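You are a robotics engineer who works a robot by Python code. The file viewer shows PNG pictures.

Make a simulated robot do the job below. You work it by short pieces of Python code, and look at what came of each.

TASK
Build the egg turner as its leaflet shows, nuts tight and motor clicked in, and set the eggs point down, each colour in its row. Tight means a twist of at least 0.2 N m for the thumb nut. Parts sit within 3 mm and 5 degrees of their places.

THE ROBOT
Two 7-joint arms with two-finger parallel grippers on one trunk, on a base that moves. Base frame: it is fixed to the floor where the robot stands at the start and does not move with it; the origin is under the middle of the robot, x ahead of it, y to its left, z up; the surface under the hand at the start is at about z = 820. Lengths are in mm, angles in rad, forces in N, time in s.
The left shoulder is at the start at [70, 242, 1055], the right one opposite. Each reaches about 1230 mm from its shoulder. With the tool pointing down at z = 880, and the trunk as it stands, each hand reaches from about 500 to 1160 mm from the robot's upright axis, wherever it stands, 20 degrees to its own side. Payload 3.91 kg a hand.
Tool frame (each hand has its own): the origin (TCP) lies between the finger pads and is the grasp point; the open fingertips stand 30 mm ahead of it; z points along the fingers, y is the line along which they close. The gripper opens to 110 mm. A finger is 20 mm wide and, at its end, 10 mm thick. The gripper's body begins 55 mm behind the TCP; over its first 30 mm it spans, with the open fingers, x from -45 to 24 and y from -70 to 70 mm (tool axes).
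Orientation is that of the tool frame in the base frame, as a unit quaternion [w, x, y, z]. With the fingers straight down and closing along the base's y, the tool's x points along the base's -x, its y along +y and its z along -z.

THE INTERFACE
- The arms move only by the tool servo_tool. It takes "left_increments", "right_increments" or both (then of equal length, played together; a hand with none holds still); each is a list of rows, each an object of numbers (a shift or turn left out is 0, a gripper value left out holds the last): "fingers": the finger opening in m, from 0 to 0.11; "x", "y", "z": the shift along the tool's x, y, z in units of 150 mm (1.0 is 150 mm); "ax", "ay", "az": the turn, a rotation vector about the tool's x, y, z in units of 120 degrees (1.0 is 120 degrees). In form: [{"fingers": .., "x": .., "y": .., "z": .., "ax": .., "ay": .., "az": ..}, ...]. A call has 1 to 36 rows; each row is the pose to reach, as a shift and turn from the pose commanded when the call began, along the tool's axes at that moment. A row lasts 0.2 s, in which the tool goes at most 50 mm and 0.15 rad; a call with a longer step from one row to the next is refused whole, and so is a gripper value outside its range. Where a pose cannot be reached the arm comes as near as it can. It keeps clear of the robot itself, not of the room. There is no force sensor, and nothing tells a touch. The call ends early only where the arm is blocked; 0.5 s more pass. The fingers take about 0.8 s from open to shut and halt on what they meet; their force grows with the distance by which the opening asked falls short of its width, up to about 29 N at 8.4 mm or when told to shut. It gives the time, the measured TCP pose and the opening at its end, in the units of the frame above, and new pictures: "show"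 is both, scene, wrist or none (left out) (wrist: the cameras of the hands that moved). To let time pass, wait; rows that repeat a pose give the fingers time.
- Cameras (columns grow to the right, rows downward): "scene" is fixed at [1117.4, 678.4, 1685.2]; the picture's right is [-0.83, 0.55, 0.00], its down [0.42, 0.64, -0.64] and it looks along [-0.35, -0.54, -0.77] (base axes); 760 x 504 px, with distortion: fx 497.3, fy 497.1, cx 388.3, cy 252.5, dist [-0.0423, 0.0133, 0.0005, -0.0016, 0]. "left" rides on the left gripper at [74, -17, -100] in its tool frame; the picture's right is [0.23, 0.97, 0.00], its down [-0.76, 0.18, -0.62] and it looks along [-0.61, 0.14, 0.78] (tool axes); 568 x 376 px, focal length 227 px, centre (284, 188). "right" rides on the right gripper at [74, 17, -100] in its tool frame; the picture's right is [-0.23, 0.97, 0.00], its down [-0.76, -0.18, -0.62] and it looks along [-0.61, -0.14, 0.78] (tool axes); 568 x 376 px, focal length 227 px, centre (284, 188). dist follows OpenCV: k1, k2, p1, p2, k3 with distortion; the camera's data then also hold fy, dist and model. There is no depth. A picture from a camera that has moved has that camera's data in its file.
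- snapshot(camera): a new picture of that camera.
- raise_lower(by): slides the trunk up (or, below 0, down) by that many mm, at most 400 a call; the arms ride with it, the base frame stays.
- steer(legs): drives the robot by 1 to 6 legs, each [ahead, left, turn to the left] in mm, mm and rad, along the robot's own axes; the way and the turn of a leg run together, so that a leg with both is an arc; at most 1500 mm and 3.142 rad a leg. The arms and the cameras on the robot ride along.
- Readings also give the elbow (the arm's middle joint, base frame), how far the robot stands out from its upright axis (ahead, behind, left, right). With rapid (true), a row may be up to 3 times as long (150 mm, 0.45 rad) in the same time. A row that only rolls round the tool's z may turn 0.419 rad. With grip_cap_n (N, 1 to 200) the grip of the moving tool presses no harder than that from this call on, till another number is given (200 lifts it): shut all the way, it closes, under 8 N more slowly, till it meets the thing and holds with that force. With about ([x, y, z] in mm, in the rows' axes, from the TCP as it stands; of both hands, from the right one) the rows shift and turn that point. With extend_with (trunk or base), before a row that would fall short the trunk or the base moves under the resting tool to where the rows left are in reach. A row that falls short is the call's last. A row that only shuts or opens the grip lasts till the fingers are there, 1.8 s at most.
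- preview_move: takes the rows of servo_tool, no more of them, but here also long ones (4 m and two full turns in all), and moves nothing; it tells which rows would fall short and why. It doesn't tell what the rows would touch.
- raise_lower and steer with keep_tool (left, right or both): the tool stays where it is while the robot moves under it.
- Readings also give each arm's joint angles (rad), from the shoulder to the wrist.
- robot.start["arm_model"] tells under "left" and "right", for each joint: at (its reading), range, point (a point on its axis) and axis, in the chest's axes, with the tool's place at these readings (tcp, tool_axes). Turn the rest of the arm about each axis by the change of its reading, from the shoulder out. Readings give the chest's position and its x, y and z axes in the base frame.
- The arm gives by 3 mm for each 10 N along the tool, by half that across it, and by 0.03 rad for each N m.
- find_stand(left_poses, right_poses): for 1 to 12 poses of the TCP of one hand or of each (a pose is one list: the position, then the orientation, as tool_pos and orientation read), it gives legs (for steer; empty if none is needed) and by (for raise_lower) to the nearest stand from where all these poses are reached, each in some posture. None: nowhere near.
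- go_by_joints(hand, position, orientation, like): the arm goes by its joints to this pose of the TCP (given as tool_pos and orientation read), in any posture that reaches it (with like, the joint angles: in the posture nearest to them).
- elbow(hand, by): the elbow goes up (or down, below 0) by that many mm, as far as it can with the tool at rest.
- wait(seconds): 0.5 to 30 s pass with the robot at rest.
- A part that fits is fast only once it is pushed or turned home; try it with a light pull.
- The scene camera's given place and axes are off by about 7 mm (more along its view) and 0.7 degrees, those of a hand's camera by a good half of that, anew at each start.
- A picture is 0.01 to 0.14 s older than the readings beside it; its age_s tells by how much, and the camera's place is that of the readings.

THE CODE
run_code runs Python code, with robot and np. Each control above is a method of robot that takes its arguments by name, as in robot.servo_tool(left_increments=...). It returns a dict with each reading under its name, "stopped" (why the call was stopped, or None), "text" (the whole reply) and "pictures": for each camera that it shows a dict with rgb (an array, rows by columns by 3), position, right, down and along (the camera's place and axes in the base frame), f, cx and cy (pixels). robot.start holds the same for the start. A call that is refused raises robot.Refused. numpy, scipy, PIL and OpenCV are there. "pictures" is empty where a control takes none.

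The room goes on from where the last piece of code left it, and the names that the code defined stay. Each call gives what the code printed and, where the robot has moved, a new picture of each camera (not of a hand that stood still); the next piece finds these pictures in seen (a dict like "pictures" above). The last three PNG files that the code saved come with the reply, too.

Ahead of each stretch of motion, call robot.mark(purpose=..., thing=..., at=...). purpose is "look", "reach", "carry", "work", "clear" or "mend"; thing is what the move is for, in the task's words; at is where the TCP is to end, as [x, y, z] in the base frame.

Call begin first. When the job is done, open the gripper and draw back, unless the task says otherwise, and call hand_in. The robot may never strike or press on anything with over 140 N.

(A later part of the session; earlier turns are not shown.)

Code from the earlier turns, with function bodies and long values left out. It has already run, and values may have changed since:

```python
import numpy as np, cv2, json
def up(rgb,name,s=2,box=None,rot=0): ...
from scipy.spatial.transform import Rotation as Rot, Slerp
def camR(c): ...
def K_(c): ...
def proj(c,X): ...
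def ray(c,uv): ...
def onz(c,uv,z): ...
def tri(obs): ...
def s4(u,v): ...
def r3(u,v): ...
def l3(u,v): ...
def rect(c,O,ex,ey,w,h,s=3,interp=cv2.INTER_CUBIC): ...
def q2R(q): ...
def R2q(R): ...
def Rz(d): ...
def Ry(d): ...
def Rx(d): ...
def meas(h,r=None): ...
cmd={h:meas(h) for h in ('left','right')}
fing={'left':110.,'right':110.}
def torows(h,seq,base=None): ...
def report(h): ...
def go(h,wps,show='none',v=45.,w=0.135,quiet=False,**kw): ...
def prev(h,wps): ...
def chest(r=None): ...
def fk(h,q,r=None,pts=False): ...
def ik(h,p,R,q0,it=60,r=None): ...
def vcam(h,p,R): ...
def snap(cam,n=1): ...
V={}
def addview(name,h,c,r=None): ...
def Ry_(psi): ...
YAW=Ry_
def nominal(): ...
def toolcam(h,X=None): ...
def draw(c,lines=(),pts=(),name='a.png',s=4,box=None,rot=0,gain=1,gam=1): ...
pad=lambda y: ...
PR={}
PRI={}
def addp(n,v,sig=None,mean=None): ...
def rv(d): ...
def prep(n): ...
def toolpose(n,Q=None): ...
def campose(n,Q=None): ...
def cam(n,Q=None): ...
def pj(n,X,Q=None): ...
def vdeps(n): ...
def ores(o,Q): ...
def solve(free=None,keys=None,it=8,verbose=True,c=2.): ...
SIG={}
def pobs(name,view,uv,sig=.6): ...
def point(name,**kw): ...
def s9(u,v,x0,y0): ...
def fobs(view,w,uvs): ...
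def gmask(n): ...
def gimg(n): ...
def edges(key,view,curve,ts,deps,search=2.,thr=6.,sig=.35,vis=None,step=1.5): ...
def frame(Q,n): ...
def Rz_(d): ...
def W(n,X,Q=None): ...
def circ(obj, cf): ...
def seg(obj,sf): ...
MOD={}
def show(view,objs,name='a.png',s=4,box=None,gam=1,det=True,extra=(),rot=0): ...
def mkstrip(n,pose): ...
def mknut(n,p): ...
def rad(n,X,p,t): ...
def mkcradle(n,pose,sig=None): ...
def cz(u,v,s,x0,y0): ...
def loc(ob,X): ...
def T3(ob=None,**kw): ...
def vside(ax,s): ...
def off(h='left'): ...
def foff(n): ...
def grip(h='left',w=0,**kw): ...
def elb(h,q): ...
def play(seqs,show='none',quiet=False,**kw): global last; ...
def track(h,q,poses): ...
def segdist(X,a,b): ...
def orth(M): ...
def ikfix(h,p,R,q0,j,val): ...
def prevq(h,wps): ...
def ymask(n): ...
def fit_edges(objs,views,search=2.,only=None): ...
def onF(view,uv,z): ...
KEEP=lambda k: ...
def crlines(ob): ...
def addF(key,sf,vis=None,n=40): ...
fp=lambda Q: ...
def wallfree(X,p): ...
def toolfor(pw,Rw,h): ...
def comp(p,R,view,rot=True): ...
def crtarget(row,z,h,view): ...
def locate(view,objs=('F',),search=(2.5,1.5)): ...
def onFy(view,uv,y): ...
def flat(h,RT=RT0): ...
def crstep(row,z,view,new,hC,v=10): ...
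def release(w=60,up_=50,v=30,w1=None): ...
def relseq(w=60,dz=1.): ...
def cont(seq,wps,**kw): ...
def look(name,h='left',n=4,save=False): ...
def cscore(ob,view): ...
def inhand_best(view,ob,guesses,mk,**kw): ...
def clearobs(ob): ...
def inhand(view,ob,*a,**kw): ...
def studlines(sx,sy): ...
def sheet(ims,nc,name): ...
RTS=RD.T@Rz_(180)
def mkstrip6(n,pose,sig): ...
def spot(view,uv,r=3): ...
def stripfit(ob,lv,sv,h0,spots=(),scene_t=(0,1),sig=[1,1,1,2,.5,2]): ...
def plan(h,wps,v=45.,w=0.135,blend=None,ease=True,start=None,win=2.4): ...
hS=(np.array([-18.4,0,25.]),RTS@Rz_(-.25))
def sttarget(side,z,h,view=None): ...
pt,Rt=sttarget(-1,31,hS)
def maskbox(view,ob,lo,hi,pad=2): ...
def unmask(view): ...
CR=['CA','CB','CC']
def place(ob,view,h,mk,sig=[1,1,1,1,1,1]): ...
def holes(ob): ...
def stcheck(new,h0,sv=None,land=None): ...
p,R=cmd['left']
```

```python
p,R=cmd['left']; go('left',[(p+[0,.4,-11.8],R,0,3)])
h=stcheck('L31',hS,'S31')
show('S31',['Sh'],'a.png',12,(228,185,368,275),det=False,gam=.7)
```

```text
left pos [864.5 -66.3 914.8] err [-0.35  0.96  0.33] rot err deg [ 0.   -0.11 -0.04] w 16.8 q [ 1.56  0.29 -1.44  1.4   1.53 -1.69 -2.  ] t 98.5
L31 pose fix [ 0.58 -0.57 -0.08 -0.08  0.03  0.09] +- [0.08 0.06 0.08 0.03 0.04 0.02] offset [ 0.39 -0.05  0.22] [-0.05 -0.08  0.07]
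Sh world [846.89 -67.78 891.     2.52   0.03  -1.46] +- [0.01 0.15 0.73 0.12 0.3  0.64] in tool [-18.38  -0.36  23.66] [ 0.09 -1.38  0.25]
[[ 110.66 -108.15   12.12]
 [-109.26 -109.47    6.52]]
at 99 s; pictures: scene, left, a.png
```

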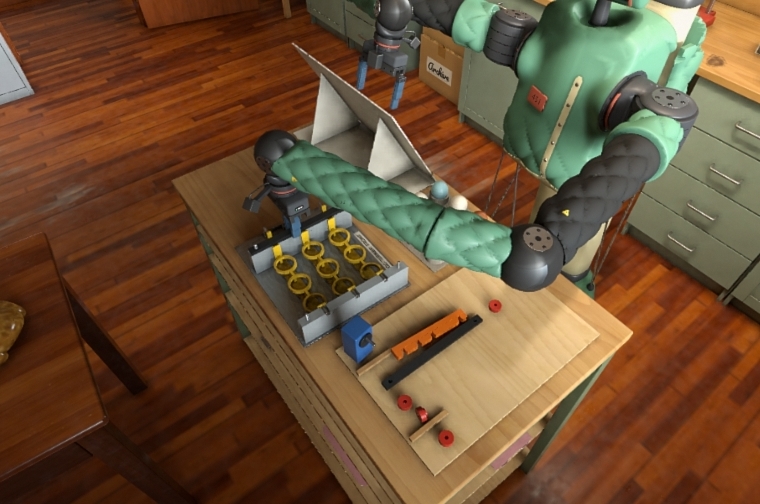

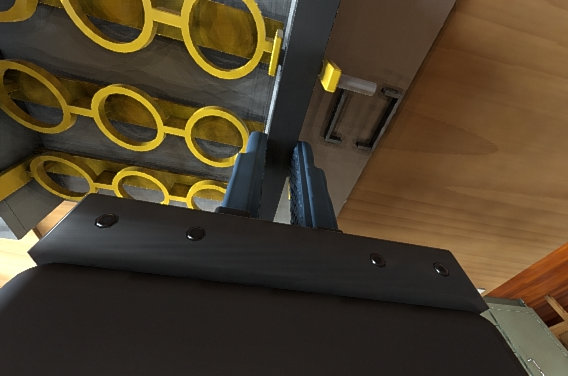

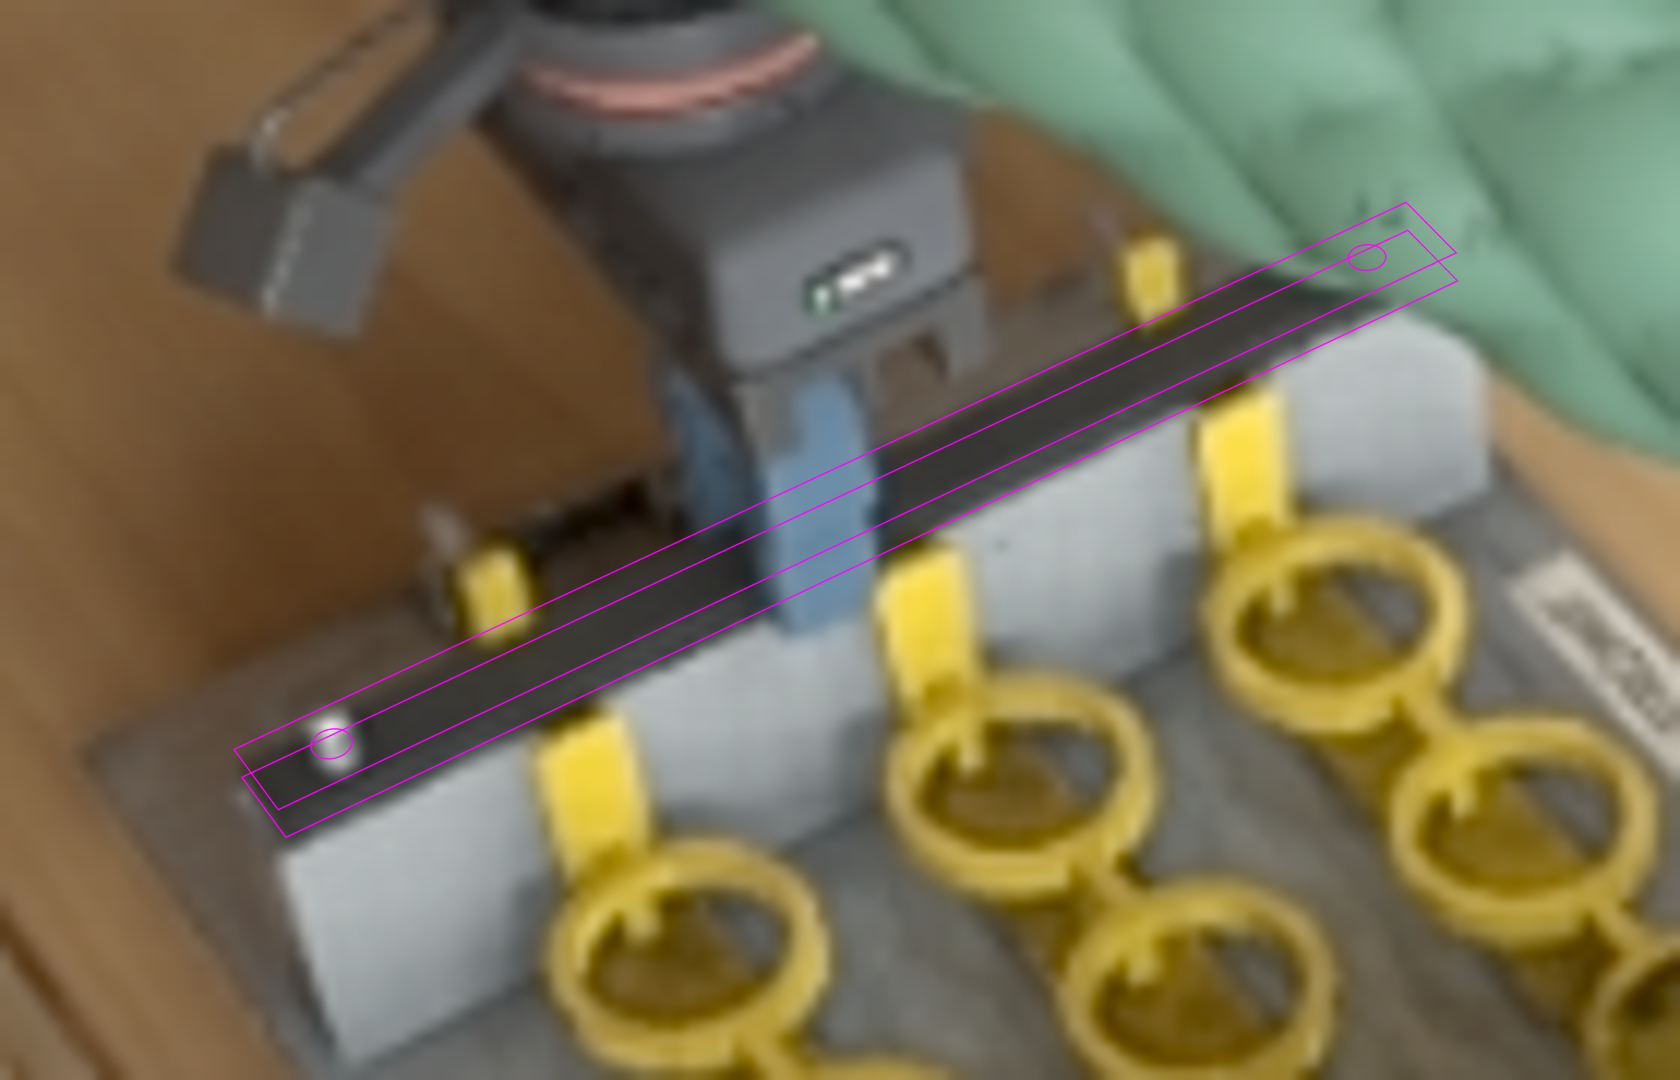

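```python
# link frame (lying): origin on the top face at the spine edge, mid-length; +y toward the notches
addp('lk',[86,27,12],[3,3,3])
def mklinkflat(n,pose,sig=None):
    addp(n,pose,sig); MOD[n]=[]; k=lambda Q:Q['lk']; D=[n,'lk']
    sd=lambda ax,s:(lambda X,p,t:((p-X)@frame(PR,n)[1][:,ax])*s>0)
    nn=lambda t:np.all([np.abs((2*t-1)*86-c)>9 for c in(-70,0,35,70)],0)
    MOD[n].append(('sp',seg(n,lambda Q:((-k(Q)[0],0,0),(k(Q)[0],0,0))),np.linspace(.02,.98,90),D,None))
    MOD[n].append(('nt',seg(n,lambda Q:((-k(Q)[0],k(Q)[1],0),(k(Q)[0],k(Q)[1],0))),np.linspace(.02,.98,90),D,lambda X,p,t:nn(t)))
    MOD[n].append(('nb',seg(n,lambda Q:((-k(Q)[0],k(Q)[1],-k(Q)[2]),(k(Q)[0],k(Q)[1],-k(Q)[2]))),np.linspace(.02,.98,90),D,lambda X,p,t:nn(t)&sd(1,1)(X,p,t)))
    for s in(-1,1): MOD[n].append((('e',s),seg(n,lambda Q,s=s:((s*k(Q)[0],0,0),(s*k(Q)[0],k(Q)[1],0))),np.linspace(.1,.9,14),D,None))
mklinkflat('K',[749,277.5,836,-.9])
for s in(4,3,2,1.5):
    fit_edges(['K'],['L17','L22','L25','L27','S24'],s); solve(free=['K','lk'],keys=KEEP,verbose=False)
print(PR['K'],SIG['K'],PR['lk'])
for x in(-20,0,18,30,45,60): 
    e=W('SA',[x,-9,0])[0]; print(x,'gap',loc('K',e)[1]-PR['lk'][1])
show('L25',['K'],'a.png',7,(330,80,480,250)); show('L27',['K'],'b.png',6,(370,0,568,245))
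for uv in[(1233,345),(1256,378),(1256,402),(1222,385),(1168,458),(1186,492),(1190,510),(1158,489),(1114,543),(1140,594),(1104,572)]: print(uv,loc('K',onz(cam('L25'),l3(*uv),PR['K'][2])))
```

```text
[749.9  277.6  838.32  -1.59] [0.12 0.14 0.15 0.07] [85.83 30.7   9.03]
-20 gap 4.389482400032087
0 gap 6.223102454061809
18 gap 7.873360502688591
30 gap 8.973532535106436
45 gap 10.34874757562875
60 gap 11.723962616151063
(1233, 345) [77.7  31.61  0.  ]
(1256, 378) [71.2  20.72  0.  ]
(1256, 402) [65.19 16.72  0.  ]
(1222, 385) [67.45 28.31  0.  ]
(1168, 458) [44.34 30.97  0.  ]
(1186, 492) [35.19 19.97  0.  ]
(1190, 510) [29.69 15.43  0.  ]
(1158, 489) [34.28 28.52  0.  ]
(1114, 543) [13.17 31.93  0.  ]
(1140, 594) [-4.3  13.75  0.  ]
(1104, 572) [ 1.7  29.65  0.  ]
at 99 s; pictures: a.png, b.png
```

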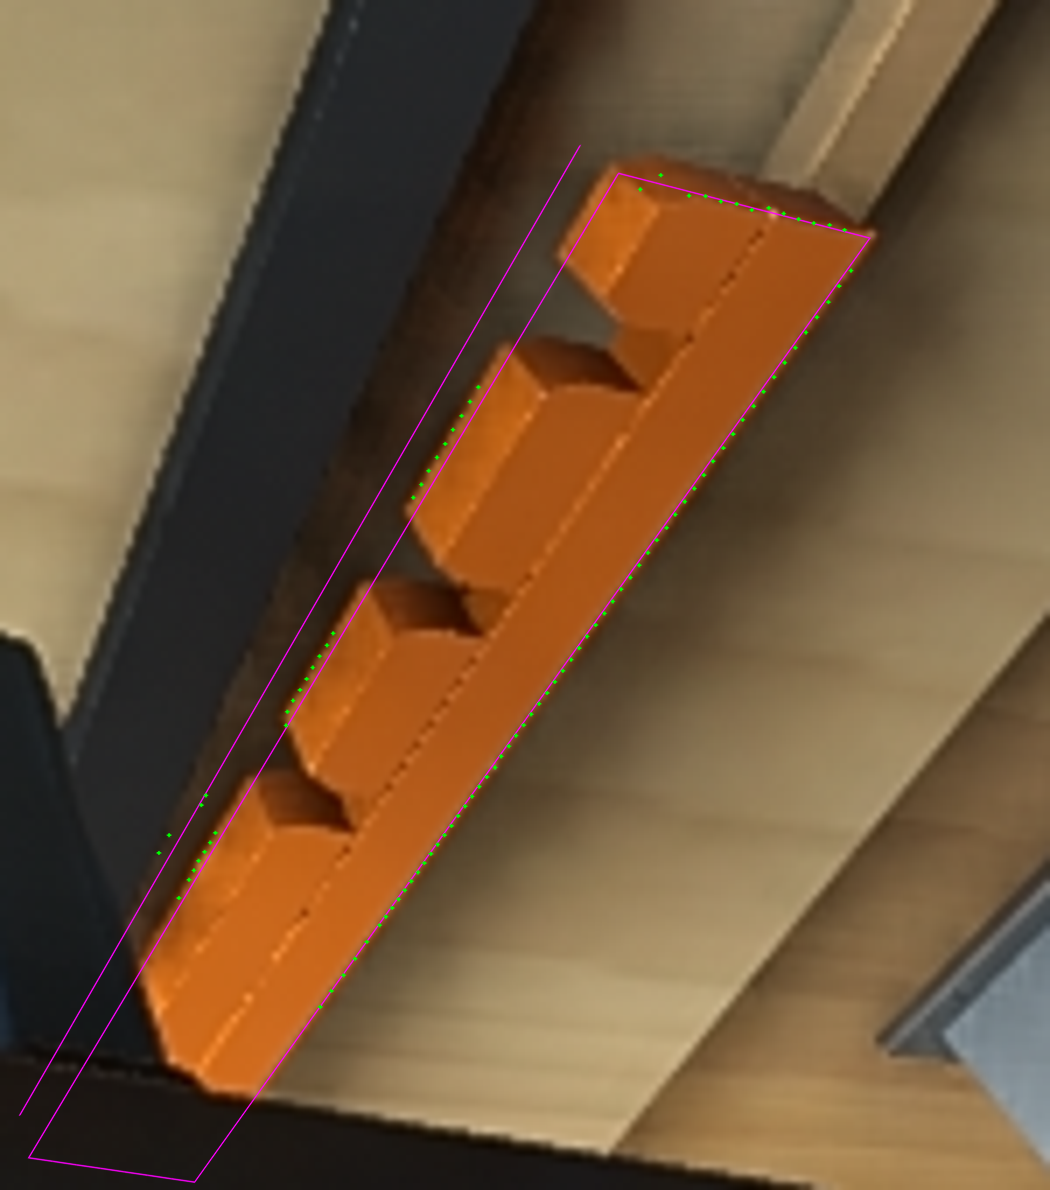

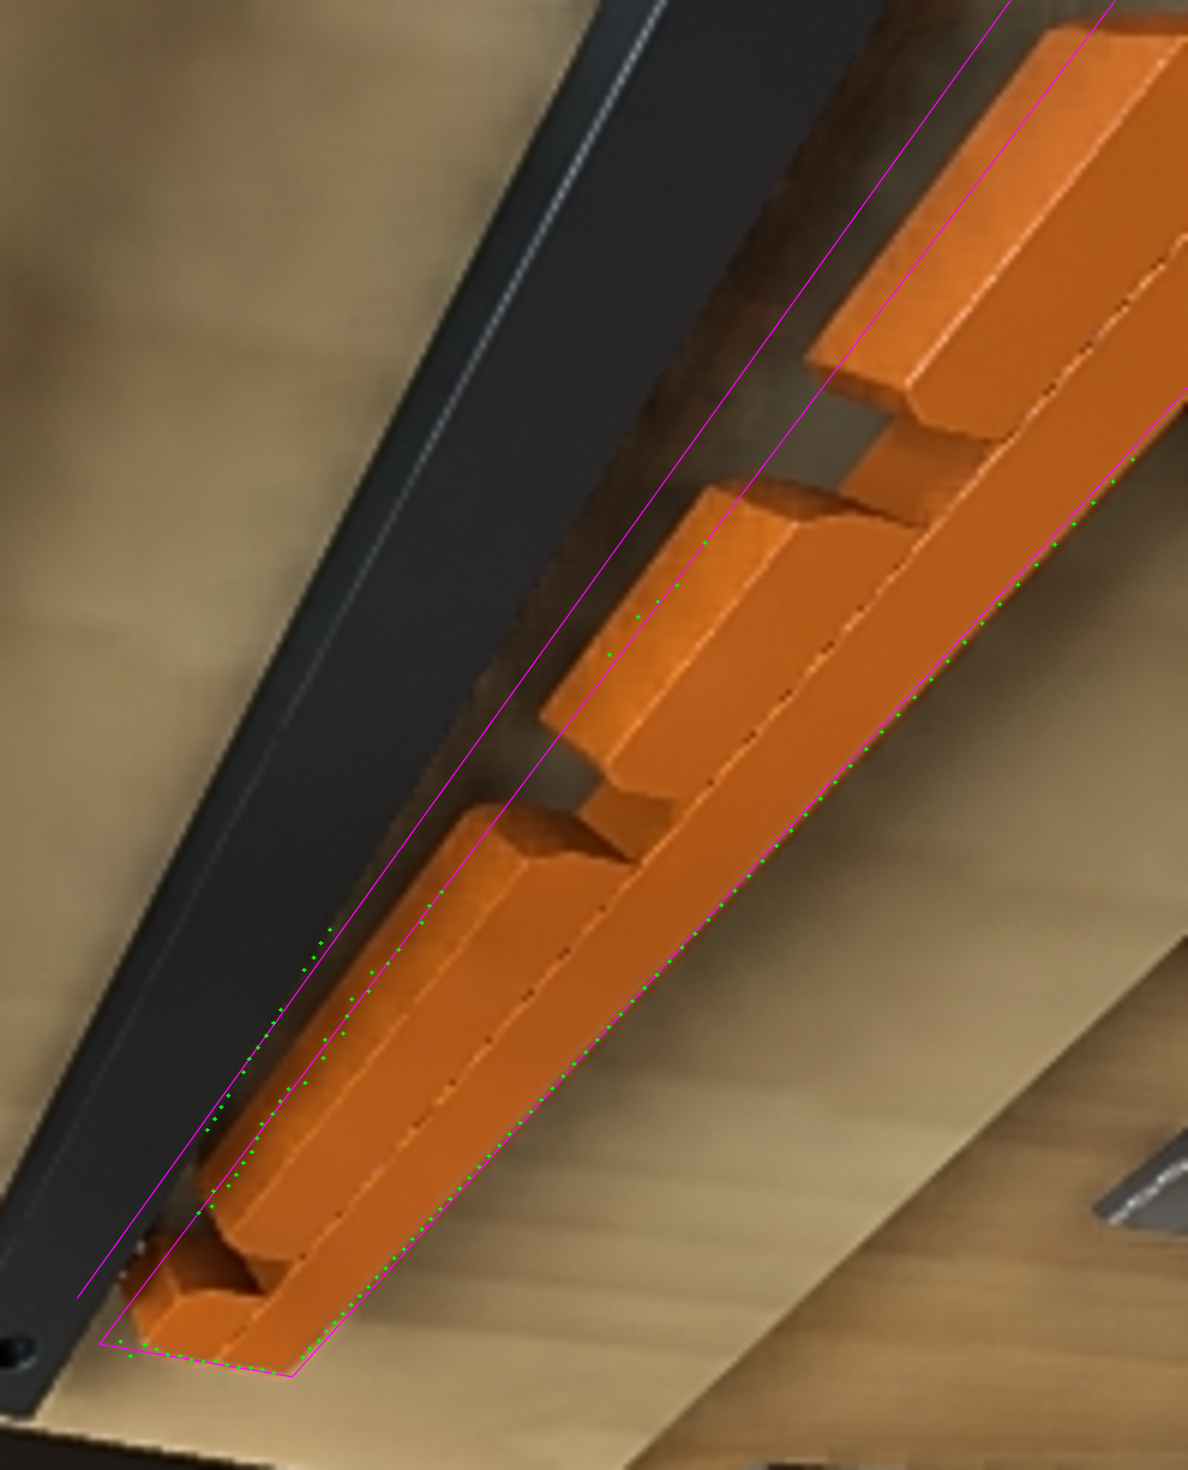

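```python
clearobs('K'); addp('lk',[86,24,12],[3,3,3]); mklinkflat('K',[749.5,276.8,837.3,-1.5])
for s in(2.5,2,1.5,1.2):
    fit_edges(['K'],['L17','L22','L25','L27','S24'],s); solve(free=['K','lk'],keys=KEEP,verbose=False)
print(PR['K'],SIG['K'],PR['lk'],PR['SA'])
for x in(-20,0,18,30,45,60): 
    e=W('SA',[x,-9,0])[0]; print(x,'gap',loc('K',e)[1]-PR['lk'][1])
show('L27',['K'],'b.png',6,(370,0,568,245))
for uv in[(907,385),(915,420),(1005,441),(925,526),(830,515),(800,522),(605,765),(615,790),(678,803),(637,862),(555,850),(530,858),(232,1243),(262,1293),(178,1298)]: print(uv,loc('K',onz(cam('L27'),cz(*uv,6,370,0),PR['K'][2])))
```

```text
[749.78 277.41 838.18  -1.88] [0.11 0.12 0.12 0.05] [85.89 24.51 11.31] [763.66 323.12 831.19   3.67]
-20 gap 10.738808557592215
0 gap 12.669902034163684
18 gap 14.407886163078047
30 gap 15.56654224902094
45 gap 17.01486235644957
60 gap 18.463182463878205
(907, 385) [39.8  24.04  0.  ]
(915, 420) [37.73 20.99  0.  ]
(1005, 441) [38.21 11.79  0.  ]
(925, 526) [30.76 12.45  0.  ]
(830, 515) [29.53 21.71  0.  ]
(800, 522) [28.39 23.88  0.  ]
(605, 765) [ 4.32 24.06  0.  ]
(615, 790) [ 2.23 21.05  0.  ]
(678, 803) [ 2.53 13.61  0.  ]
(637, 862) [-4.22 12.69  0.  ]
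(555, 850) [-5.05 22.24  0.  ]
(530, 858) [-6.47 24.18  0.  ]
(232, 1243) [-64.14  23.2    0.  ]
(262, 1293) [-71.58  13.88   0.  ]
(178, 1298) [-75.1   24.55   0.  ]
at 99 s; pictures: b.png
```

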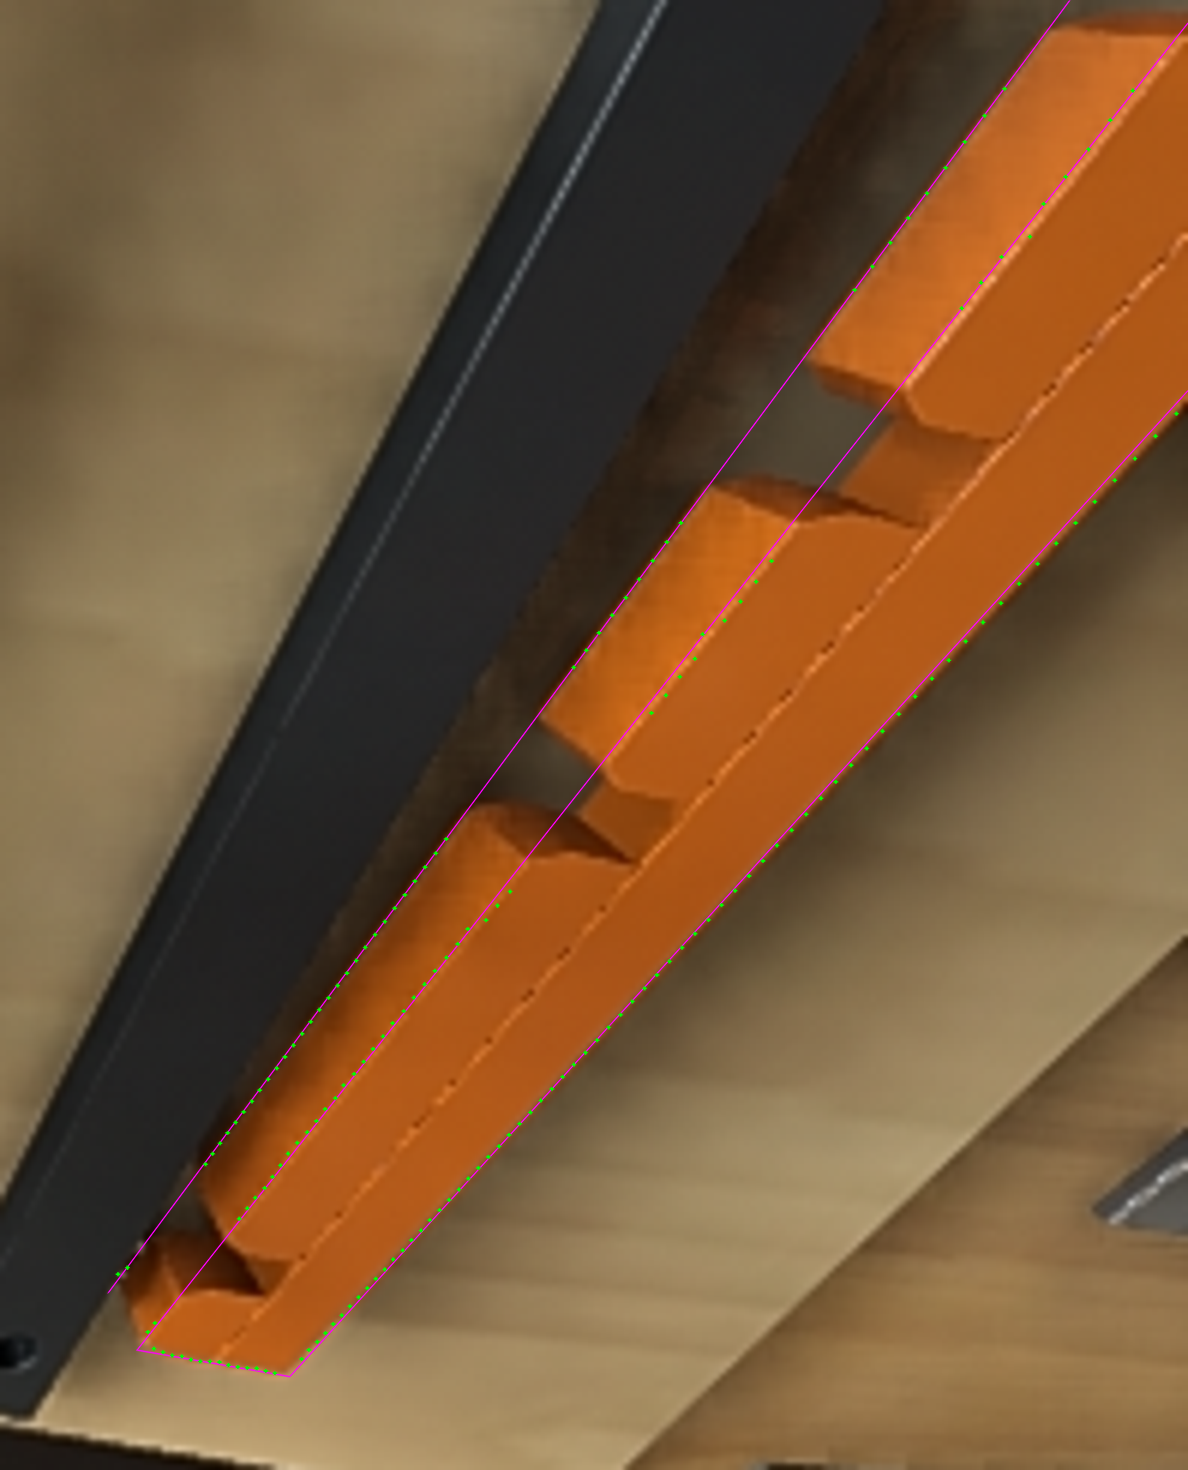

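```python
PR['sth'][:]=5.2; PRI['sth']=(np.array([5.]),np.array([.05]))
p,R=cmd['left']
play({'left':[(p+[0,0,-1.2],R,0),(p+[0,0,-2.4],R,0),(p+[0,0,-2.6],R,0)]},quiet=True)
robot.mark(purpose='clear',thing='first strip',at=[864,-67,955])
g=W('SA',[18,.4,0])[0]; Rg=YAW(PR['SA'][3]-180)
release(27,38,20,w1=22)
robot.mark(purpose='reach',thing='second strip',at=[g[0],g[1],856])
p=cmd['left'][0]
go('left',[(p+[-2,6,15],None,26),((g[0],g[1]-20,935),Rg,22),((g[0],g[1],886),Rg,22,20),((g[0],g[1],873),Rg,22,5)])
look('L32'); look('S32','scene'); locate('L32',['SA','K'])
print('tcp in strip frame',loc('SA',toolpose('L32')[0]))
show('S32',[],'a.png',12,(228,185,368,275),det=False,gam=.7); show('L32',['SA','K'],'b.png',3,(0,0,568,260))
```

```text
left pos [781.2 322.6 874.3] err [-0.4  -2.07  1.3 ] rot err deg [-0.12  0.11 -0.23] w 22.7 q [ 1.47  0.96 -1.4   1.79  1.53 -1.66 -2.26] t 105.9
L32 pose fix [ 0.49  0.54  1.66 -0.04 -0.22 -0.33] +- [0.11 0.12 0.23 0.11 0.11 0.06] offset [-0.51 -2.28  2.59] [-0.1  -0.1  -0.59]
tcp in strip frame [17.34 -1.84 44.4 ]
at 106 s; pictures: scene, left, a.png, b.png
```

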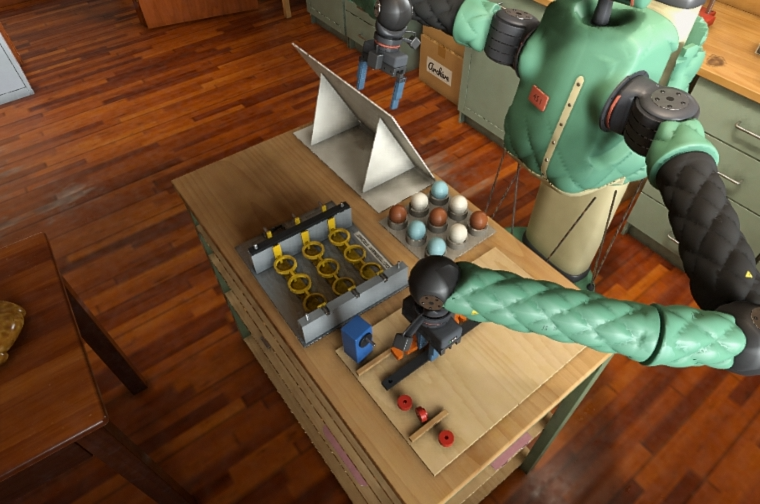

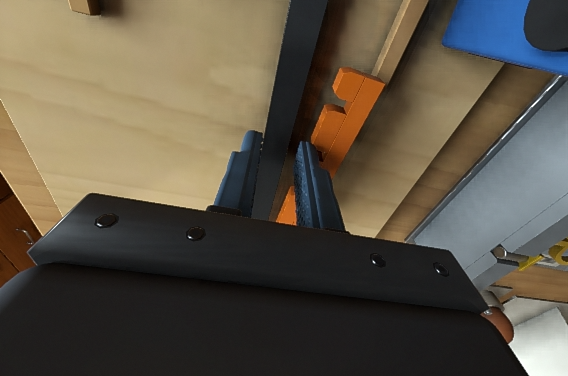

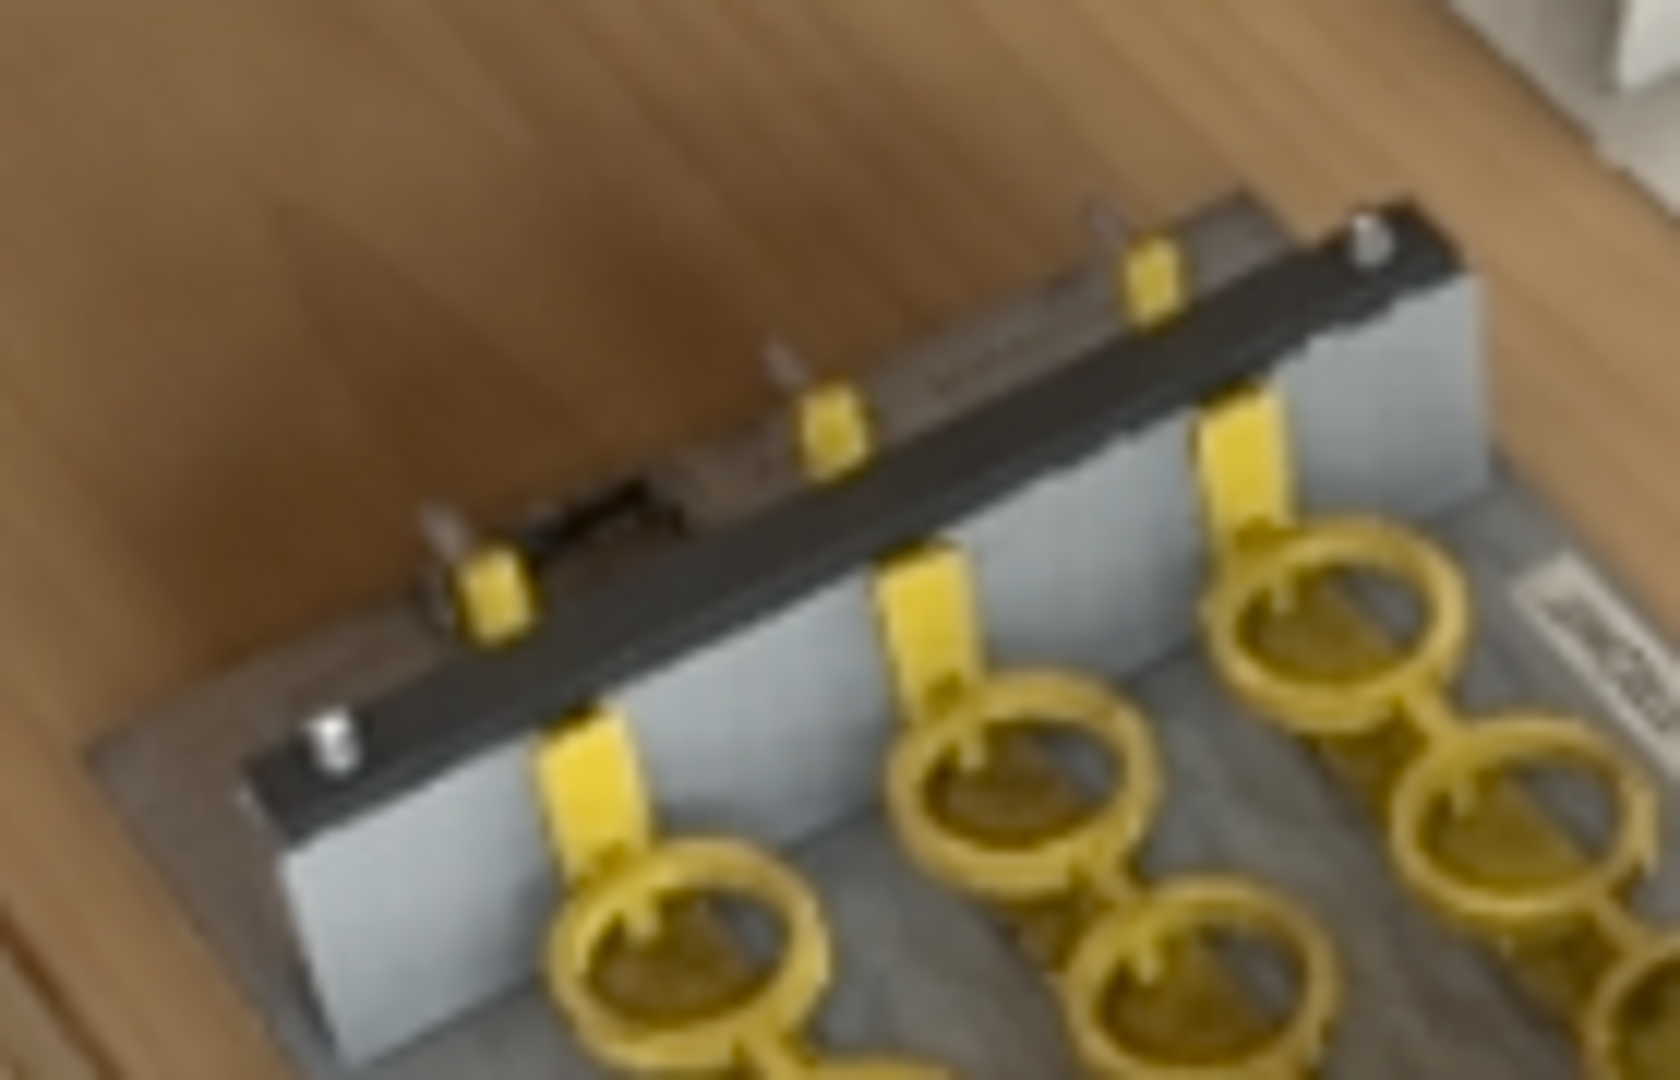

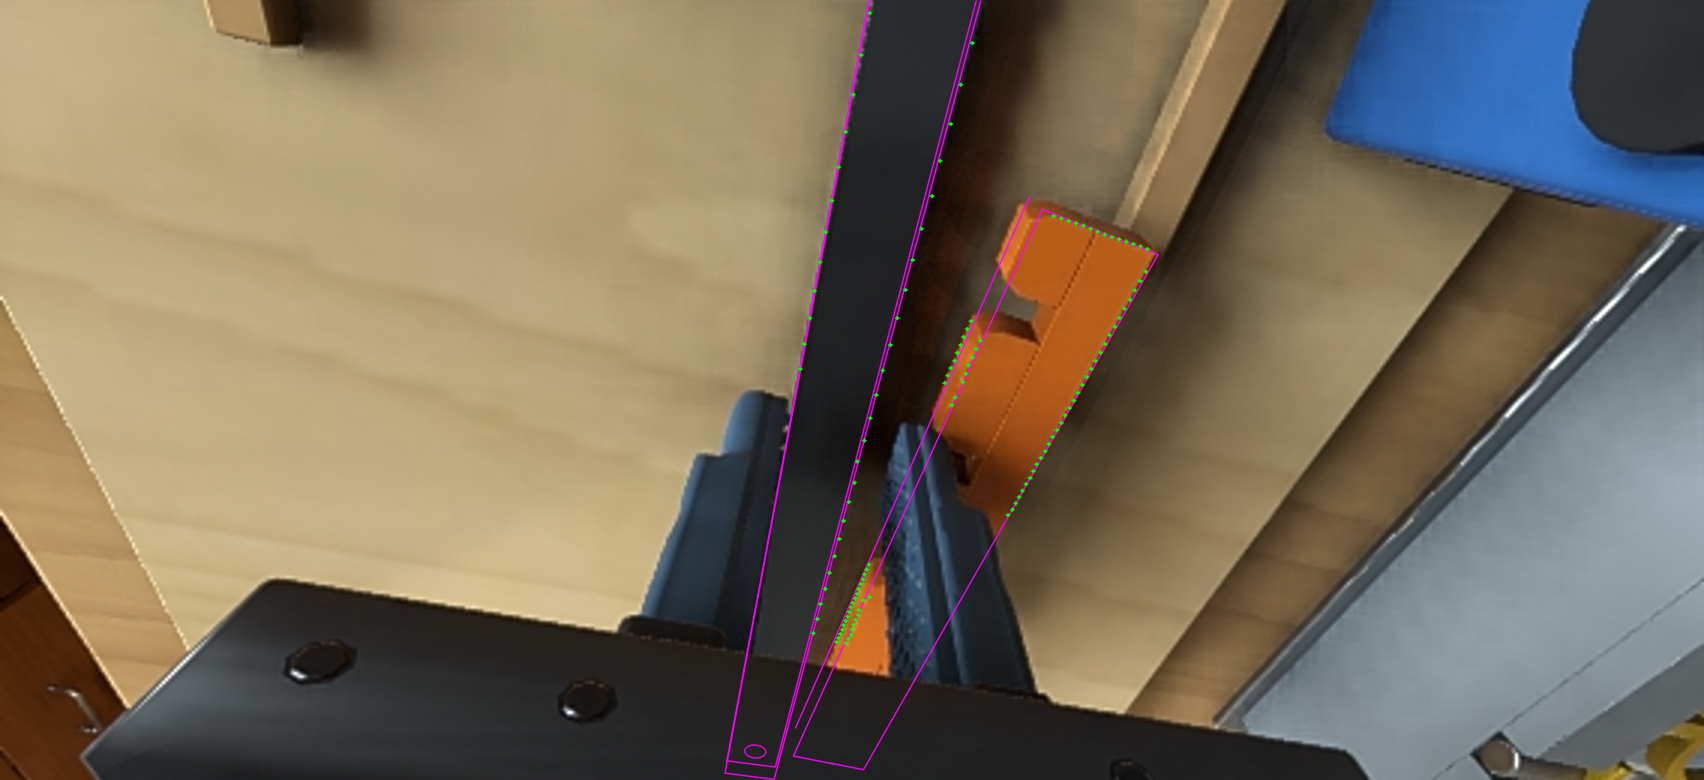

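```python
p,R=cmd['left']; R=Rz(.3)@R
go('left',[(p+[0,2.7,-3],R,22,1.5),(p+[0,2.7,-17.5],R,22,4)])
look('L33'); locate('L33',['SA','K']); print('tcp in strip frame',loc('SA',toolpose('L33')[0]))
show('L33',['SA','K'],'b.png',3,(0,0,568,260))
```

```text
left pos [780.2 328.5 856. ] err [-1.4   1.13  0.5 ] rot err deg [-0.    0.11 -0.07] w 22.7 q [ 1.45  0.96 -1.41  1.79  1.51 -1.64 -2.26] t 108.0
L33 pose fix [ 0.05 -0.88 -1.29  0.01  0.05  0.06] +- [0.11 0.11 0.29 0.12 0.12 0.08] offset [-0.95 -0.69 -0.74] [-0.03  0.22 -0.01]
tcp in strip frame [17.18  2.47 23.57]
at 108 s; pictures: scene, left, b.png
```

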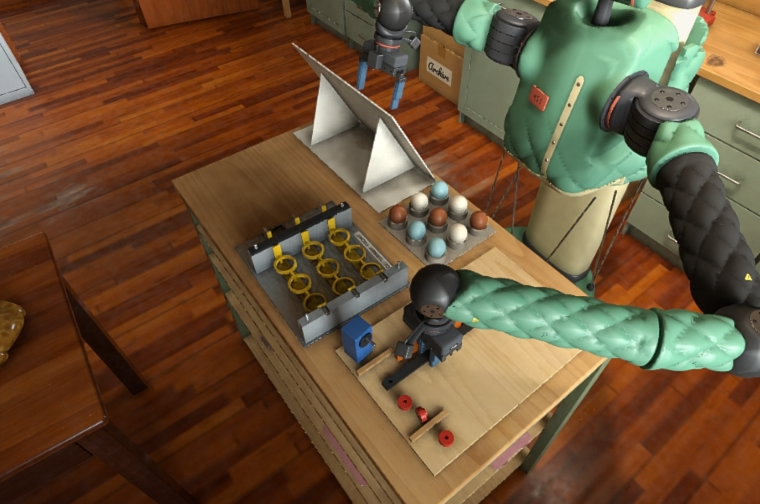

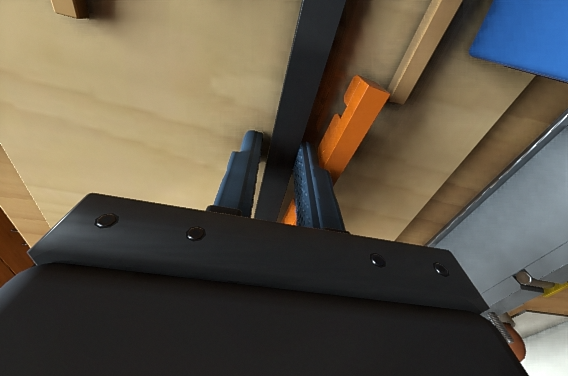

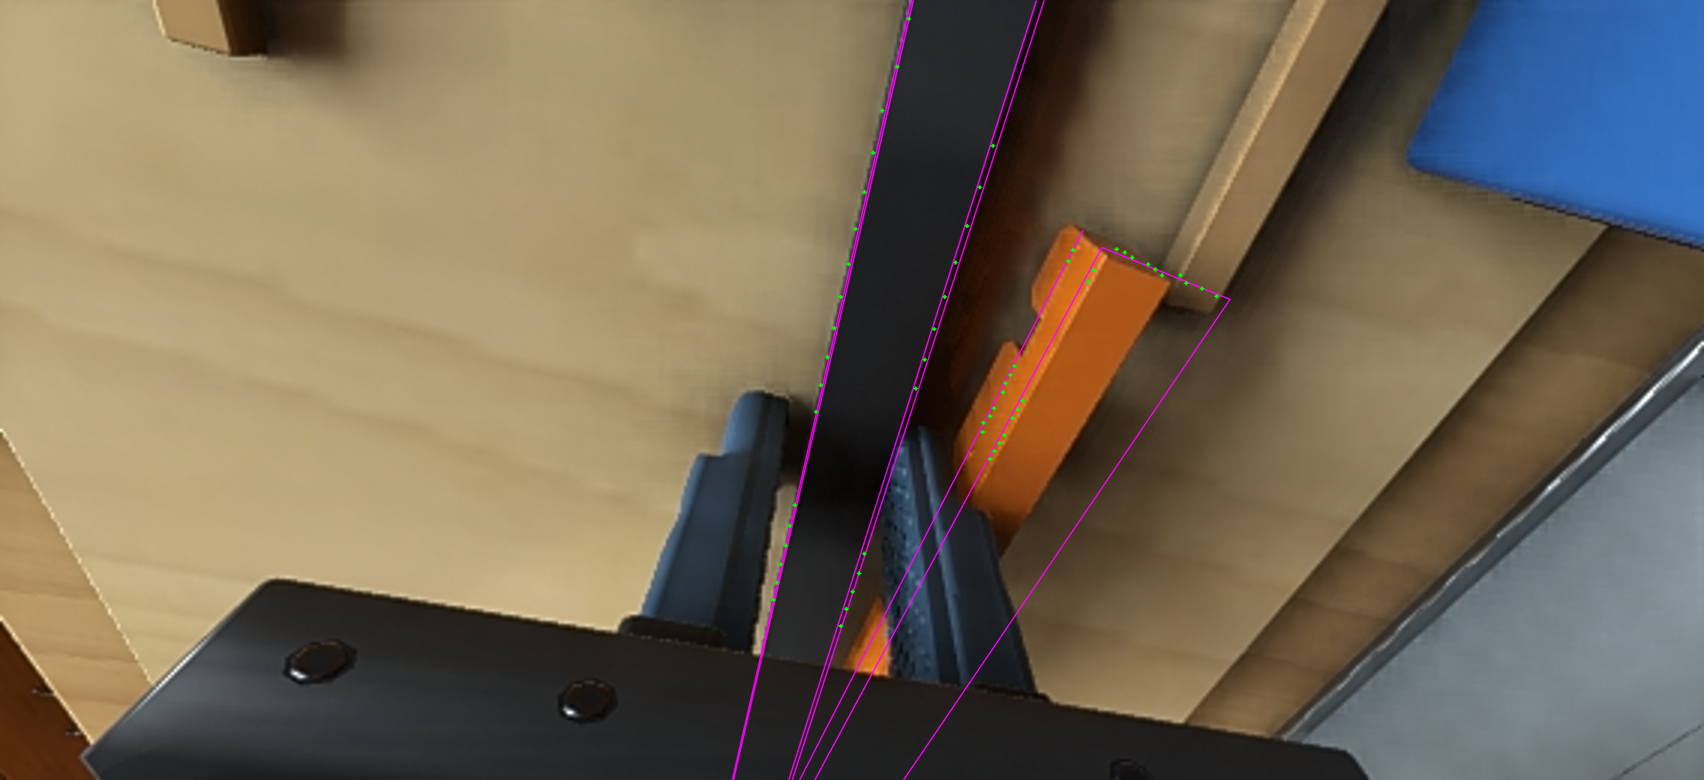

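```python
# upright link: origin at the middle of the spine's top, +x toward the extra notch
def mklink(n,pose,sig=None):
    addp(n,pose,sig); MOD[n]=[]; k=lambda Q:Q['lk']; D=[n,'lk']
    sd=lambda ax,s:(lambda X,p,t:((p-X)@frame(PR,n)[1][:,ax])*s>0)
    nn=lambda t:np.all([np.abs((2*t-1)*86-c)>8 for c in(-70,0,35,70)],0)&(np.abs(2*t-1)<.95)
    for s in(-1,1):
        MOD[n].append((('t',s),seg(n,lambda Q,s=s:((-k(Q)[0],s*k(Q)[2]/2,0),(k(Q)[0],s*k(Q)[2]/2,0))),np.linspace(.02,.98,120),D,None))
        MOD[n].append((('b',s),seg(n,lambda Q,s=s:((-k(Q)[0],s*k(Q)[2]/2,-k(Q)[1]),(k(Q)[0],s*k(Q)[2]/2,-k(Q)[1]))),np.linspace(.02,.98,120),D,lambda X,p,t,s=s:nn(t)&sd(1,s)(X,p,t)))
        MOD[n].append((('e',s),seg(n,lambda Q,s=s:((s*k(Q)[0],-k(Q)[2]/2,0),(s*k(Q)[0],k(Q)[2]/2,0))),np.linspace(.1,.9,10),D,None))
look('S33','scene',n=6)
c=cam('L33')
for uv in[(1107,250),(1170,282),(1003,548),(972,500)]: print(onz(c,l3(*uv),850.7))
for uv in[(1066,230),(1033,290),(1006,343),(955,452)]: print(onz(c,l3(*uv),826.2))
show('S33',[],'a.png',14,(375,295,495,395),det=False); show('L33',[],'b.png',8,(260,50,430,235),det=False)
```

```text
[837.99 303.27 850.7 ]
[836.86 292.2  850.7 ]
[785.   294.48 850.7 ]
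[793.31 304.53 850.7 ]
[835.5  301.67 826.2 ]
[824.72 302.53 826.2 ]
[814.32 302.98 826.2 ]
[789.6  303.13 826.2 ]
at 108 s; pictures: a.png, b.png
```

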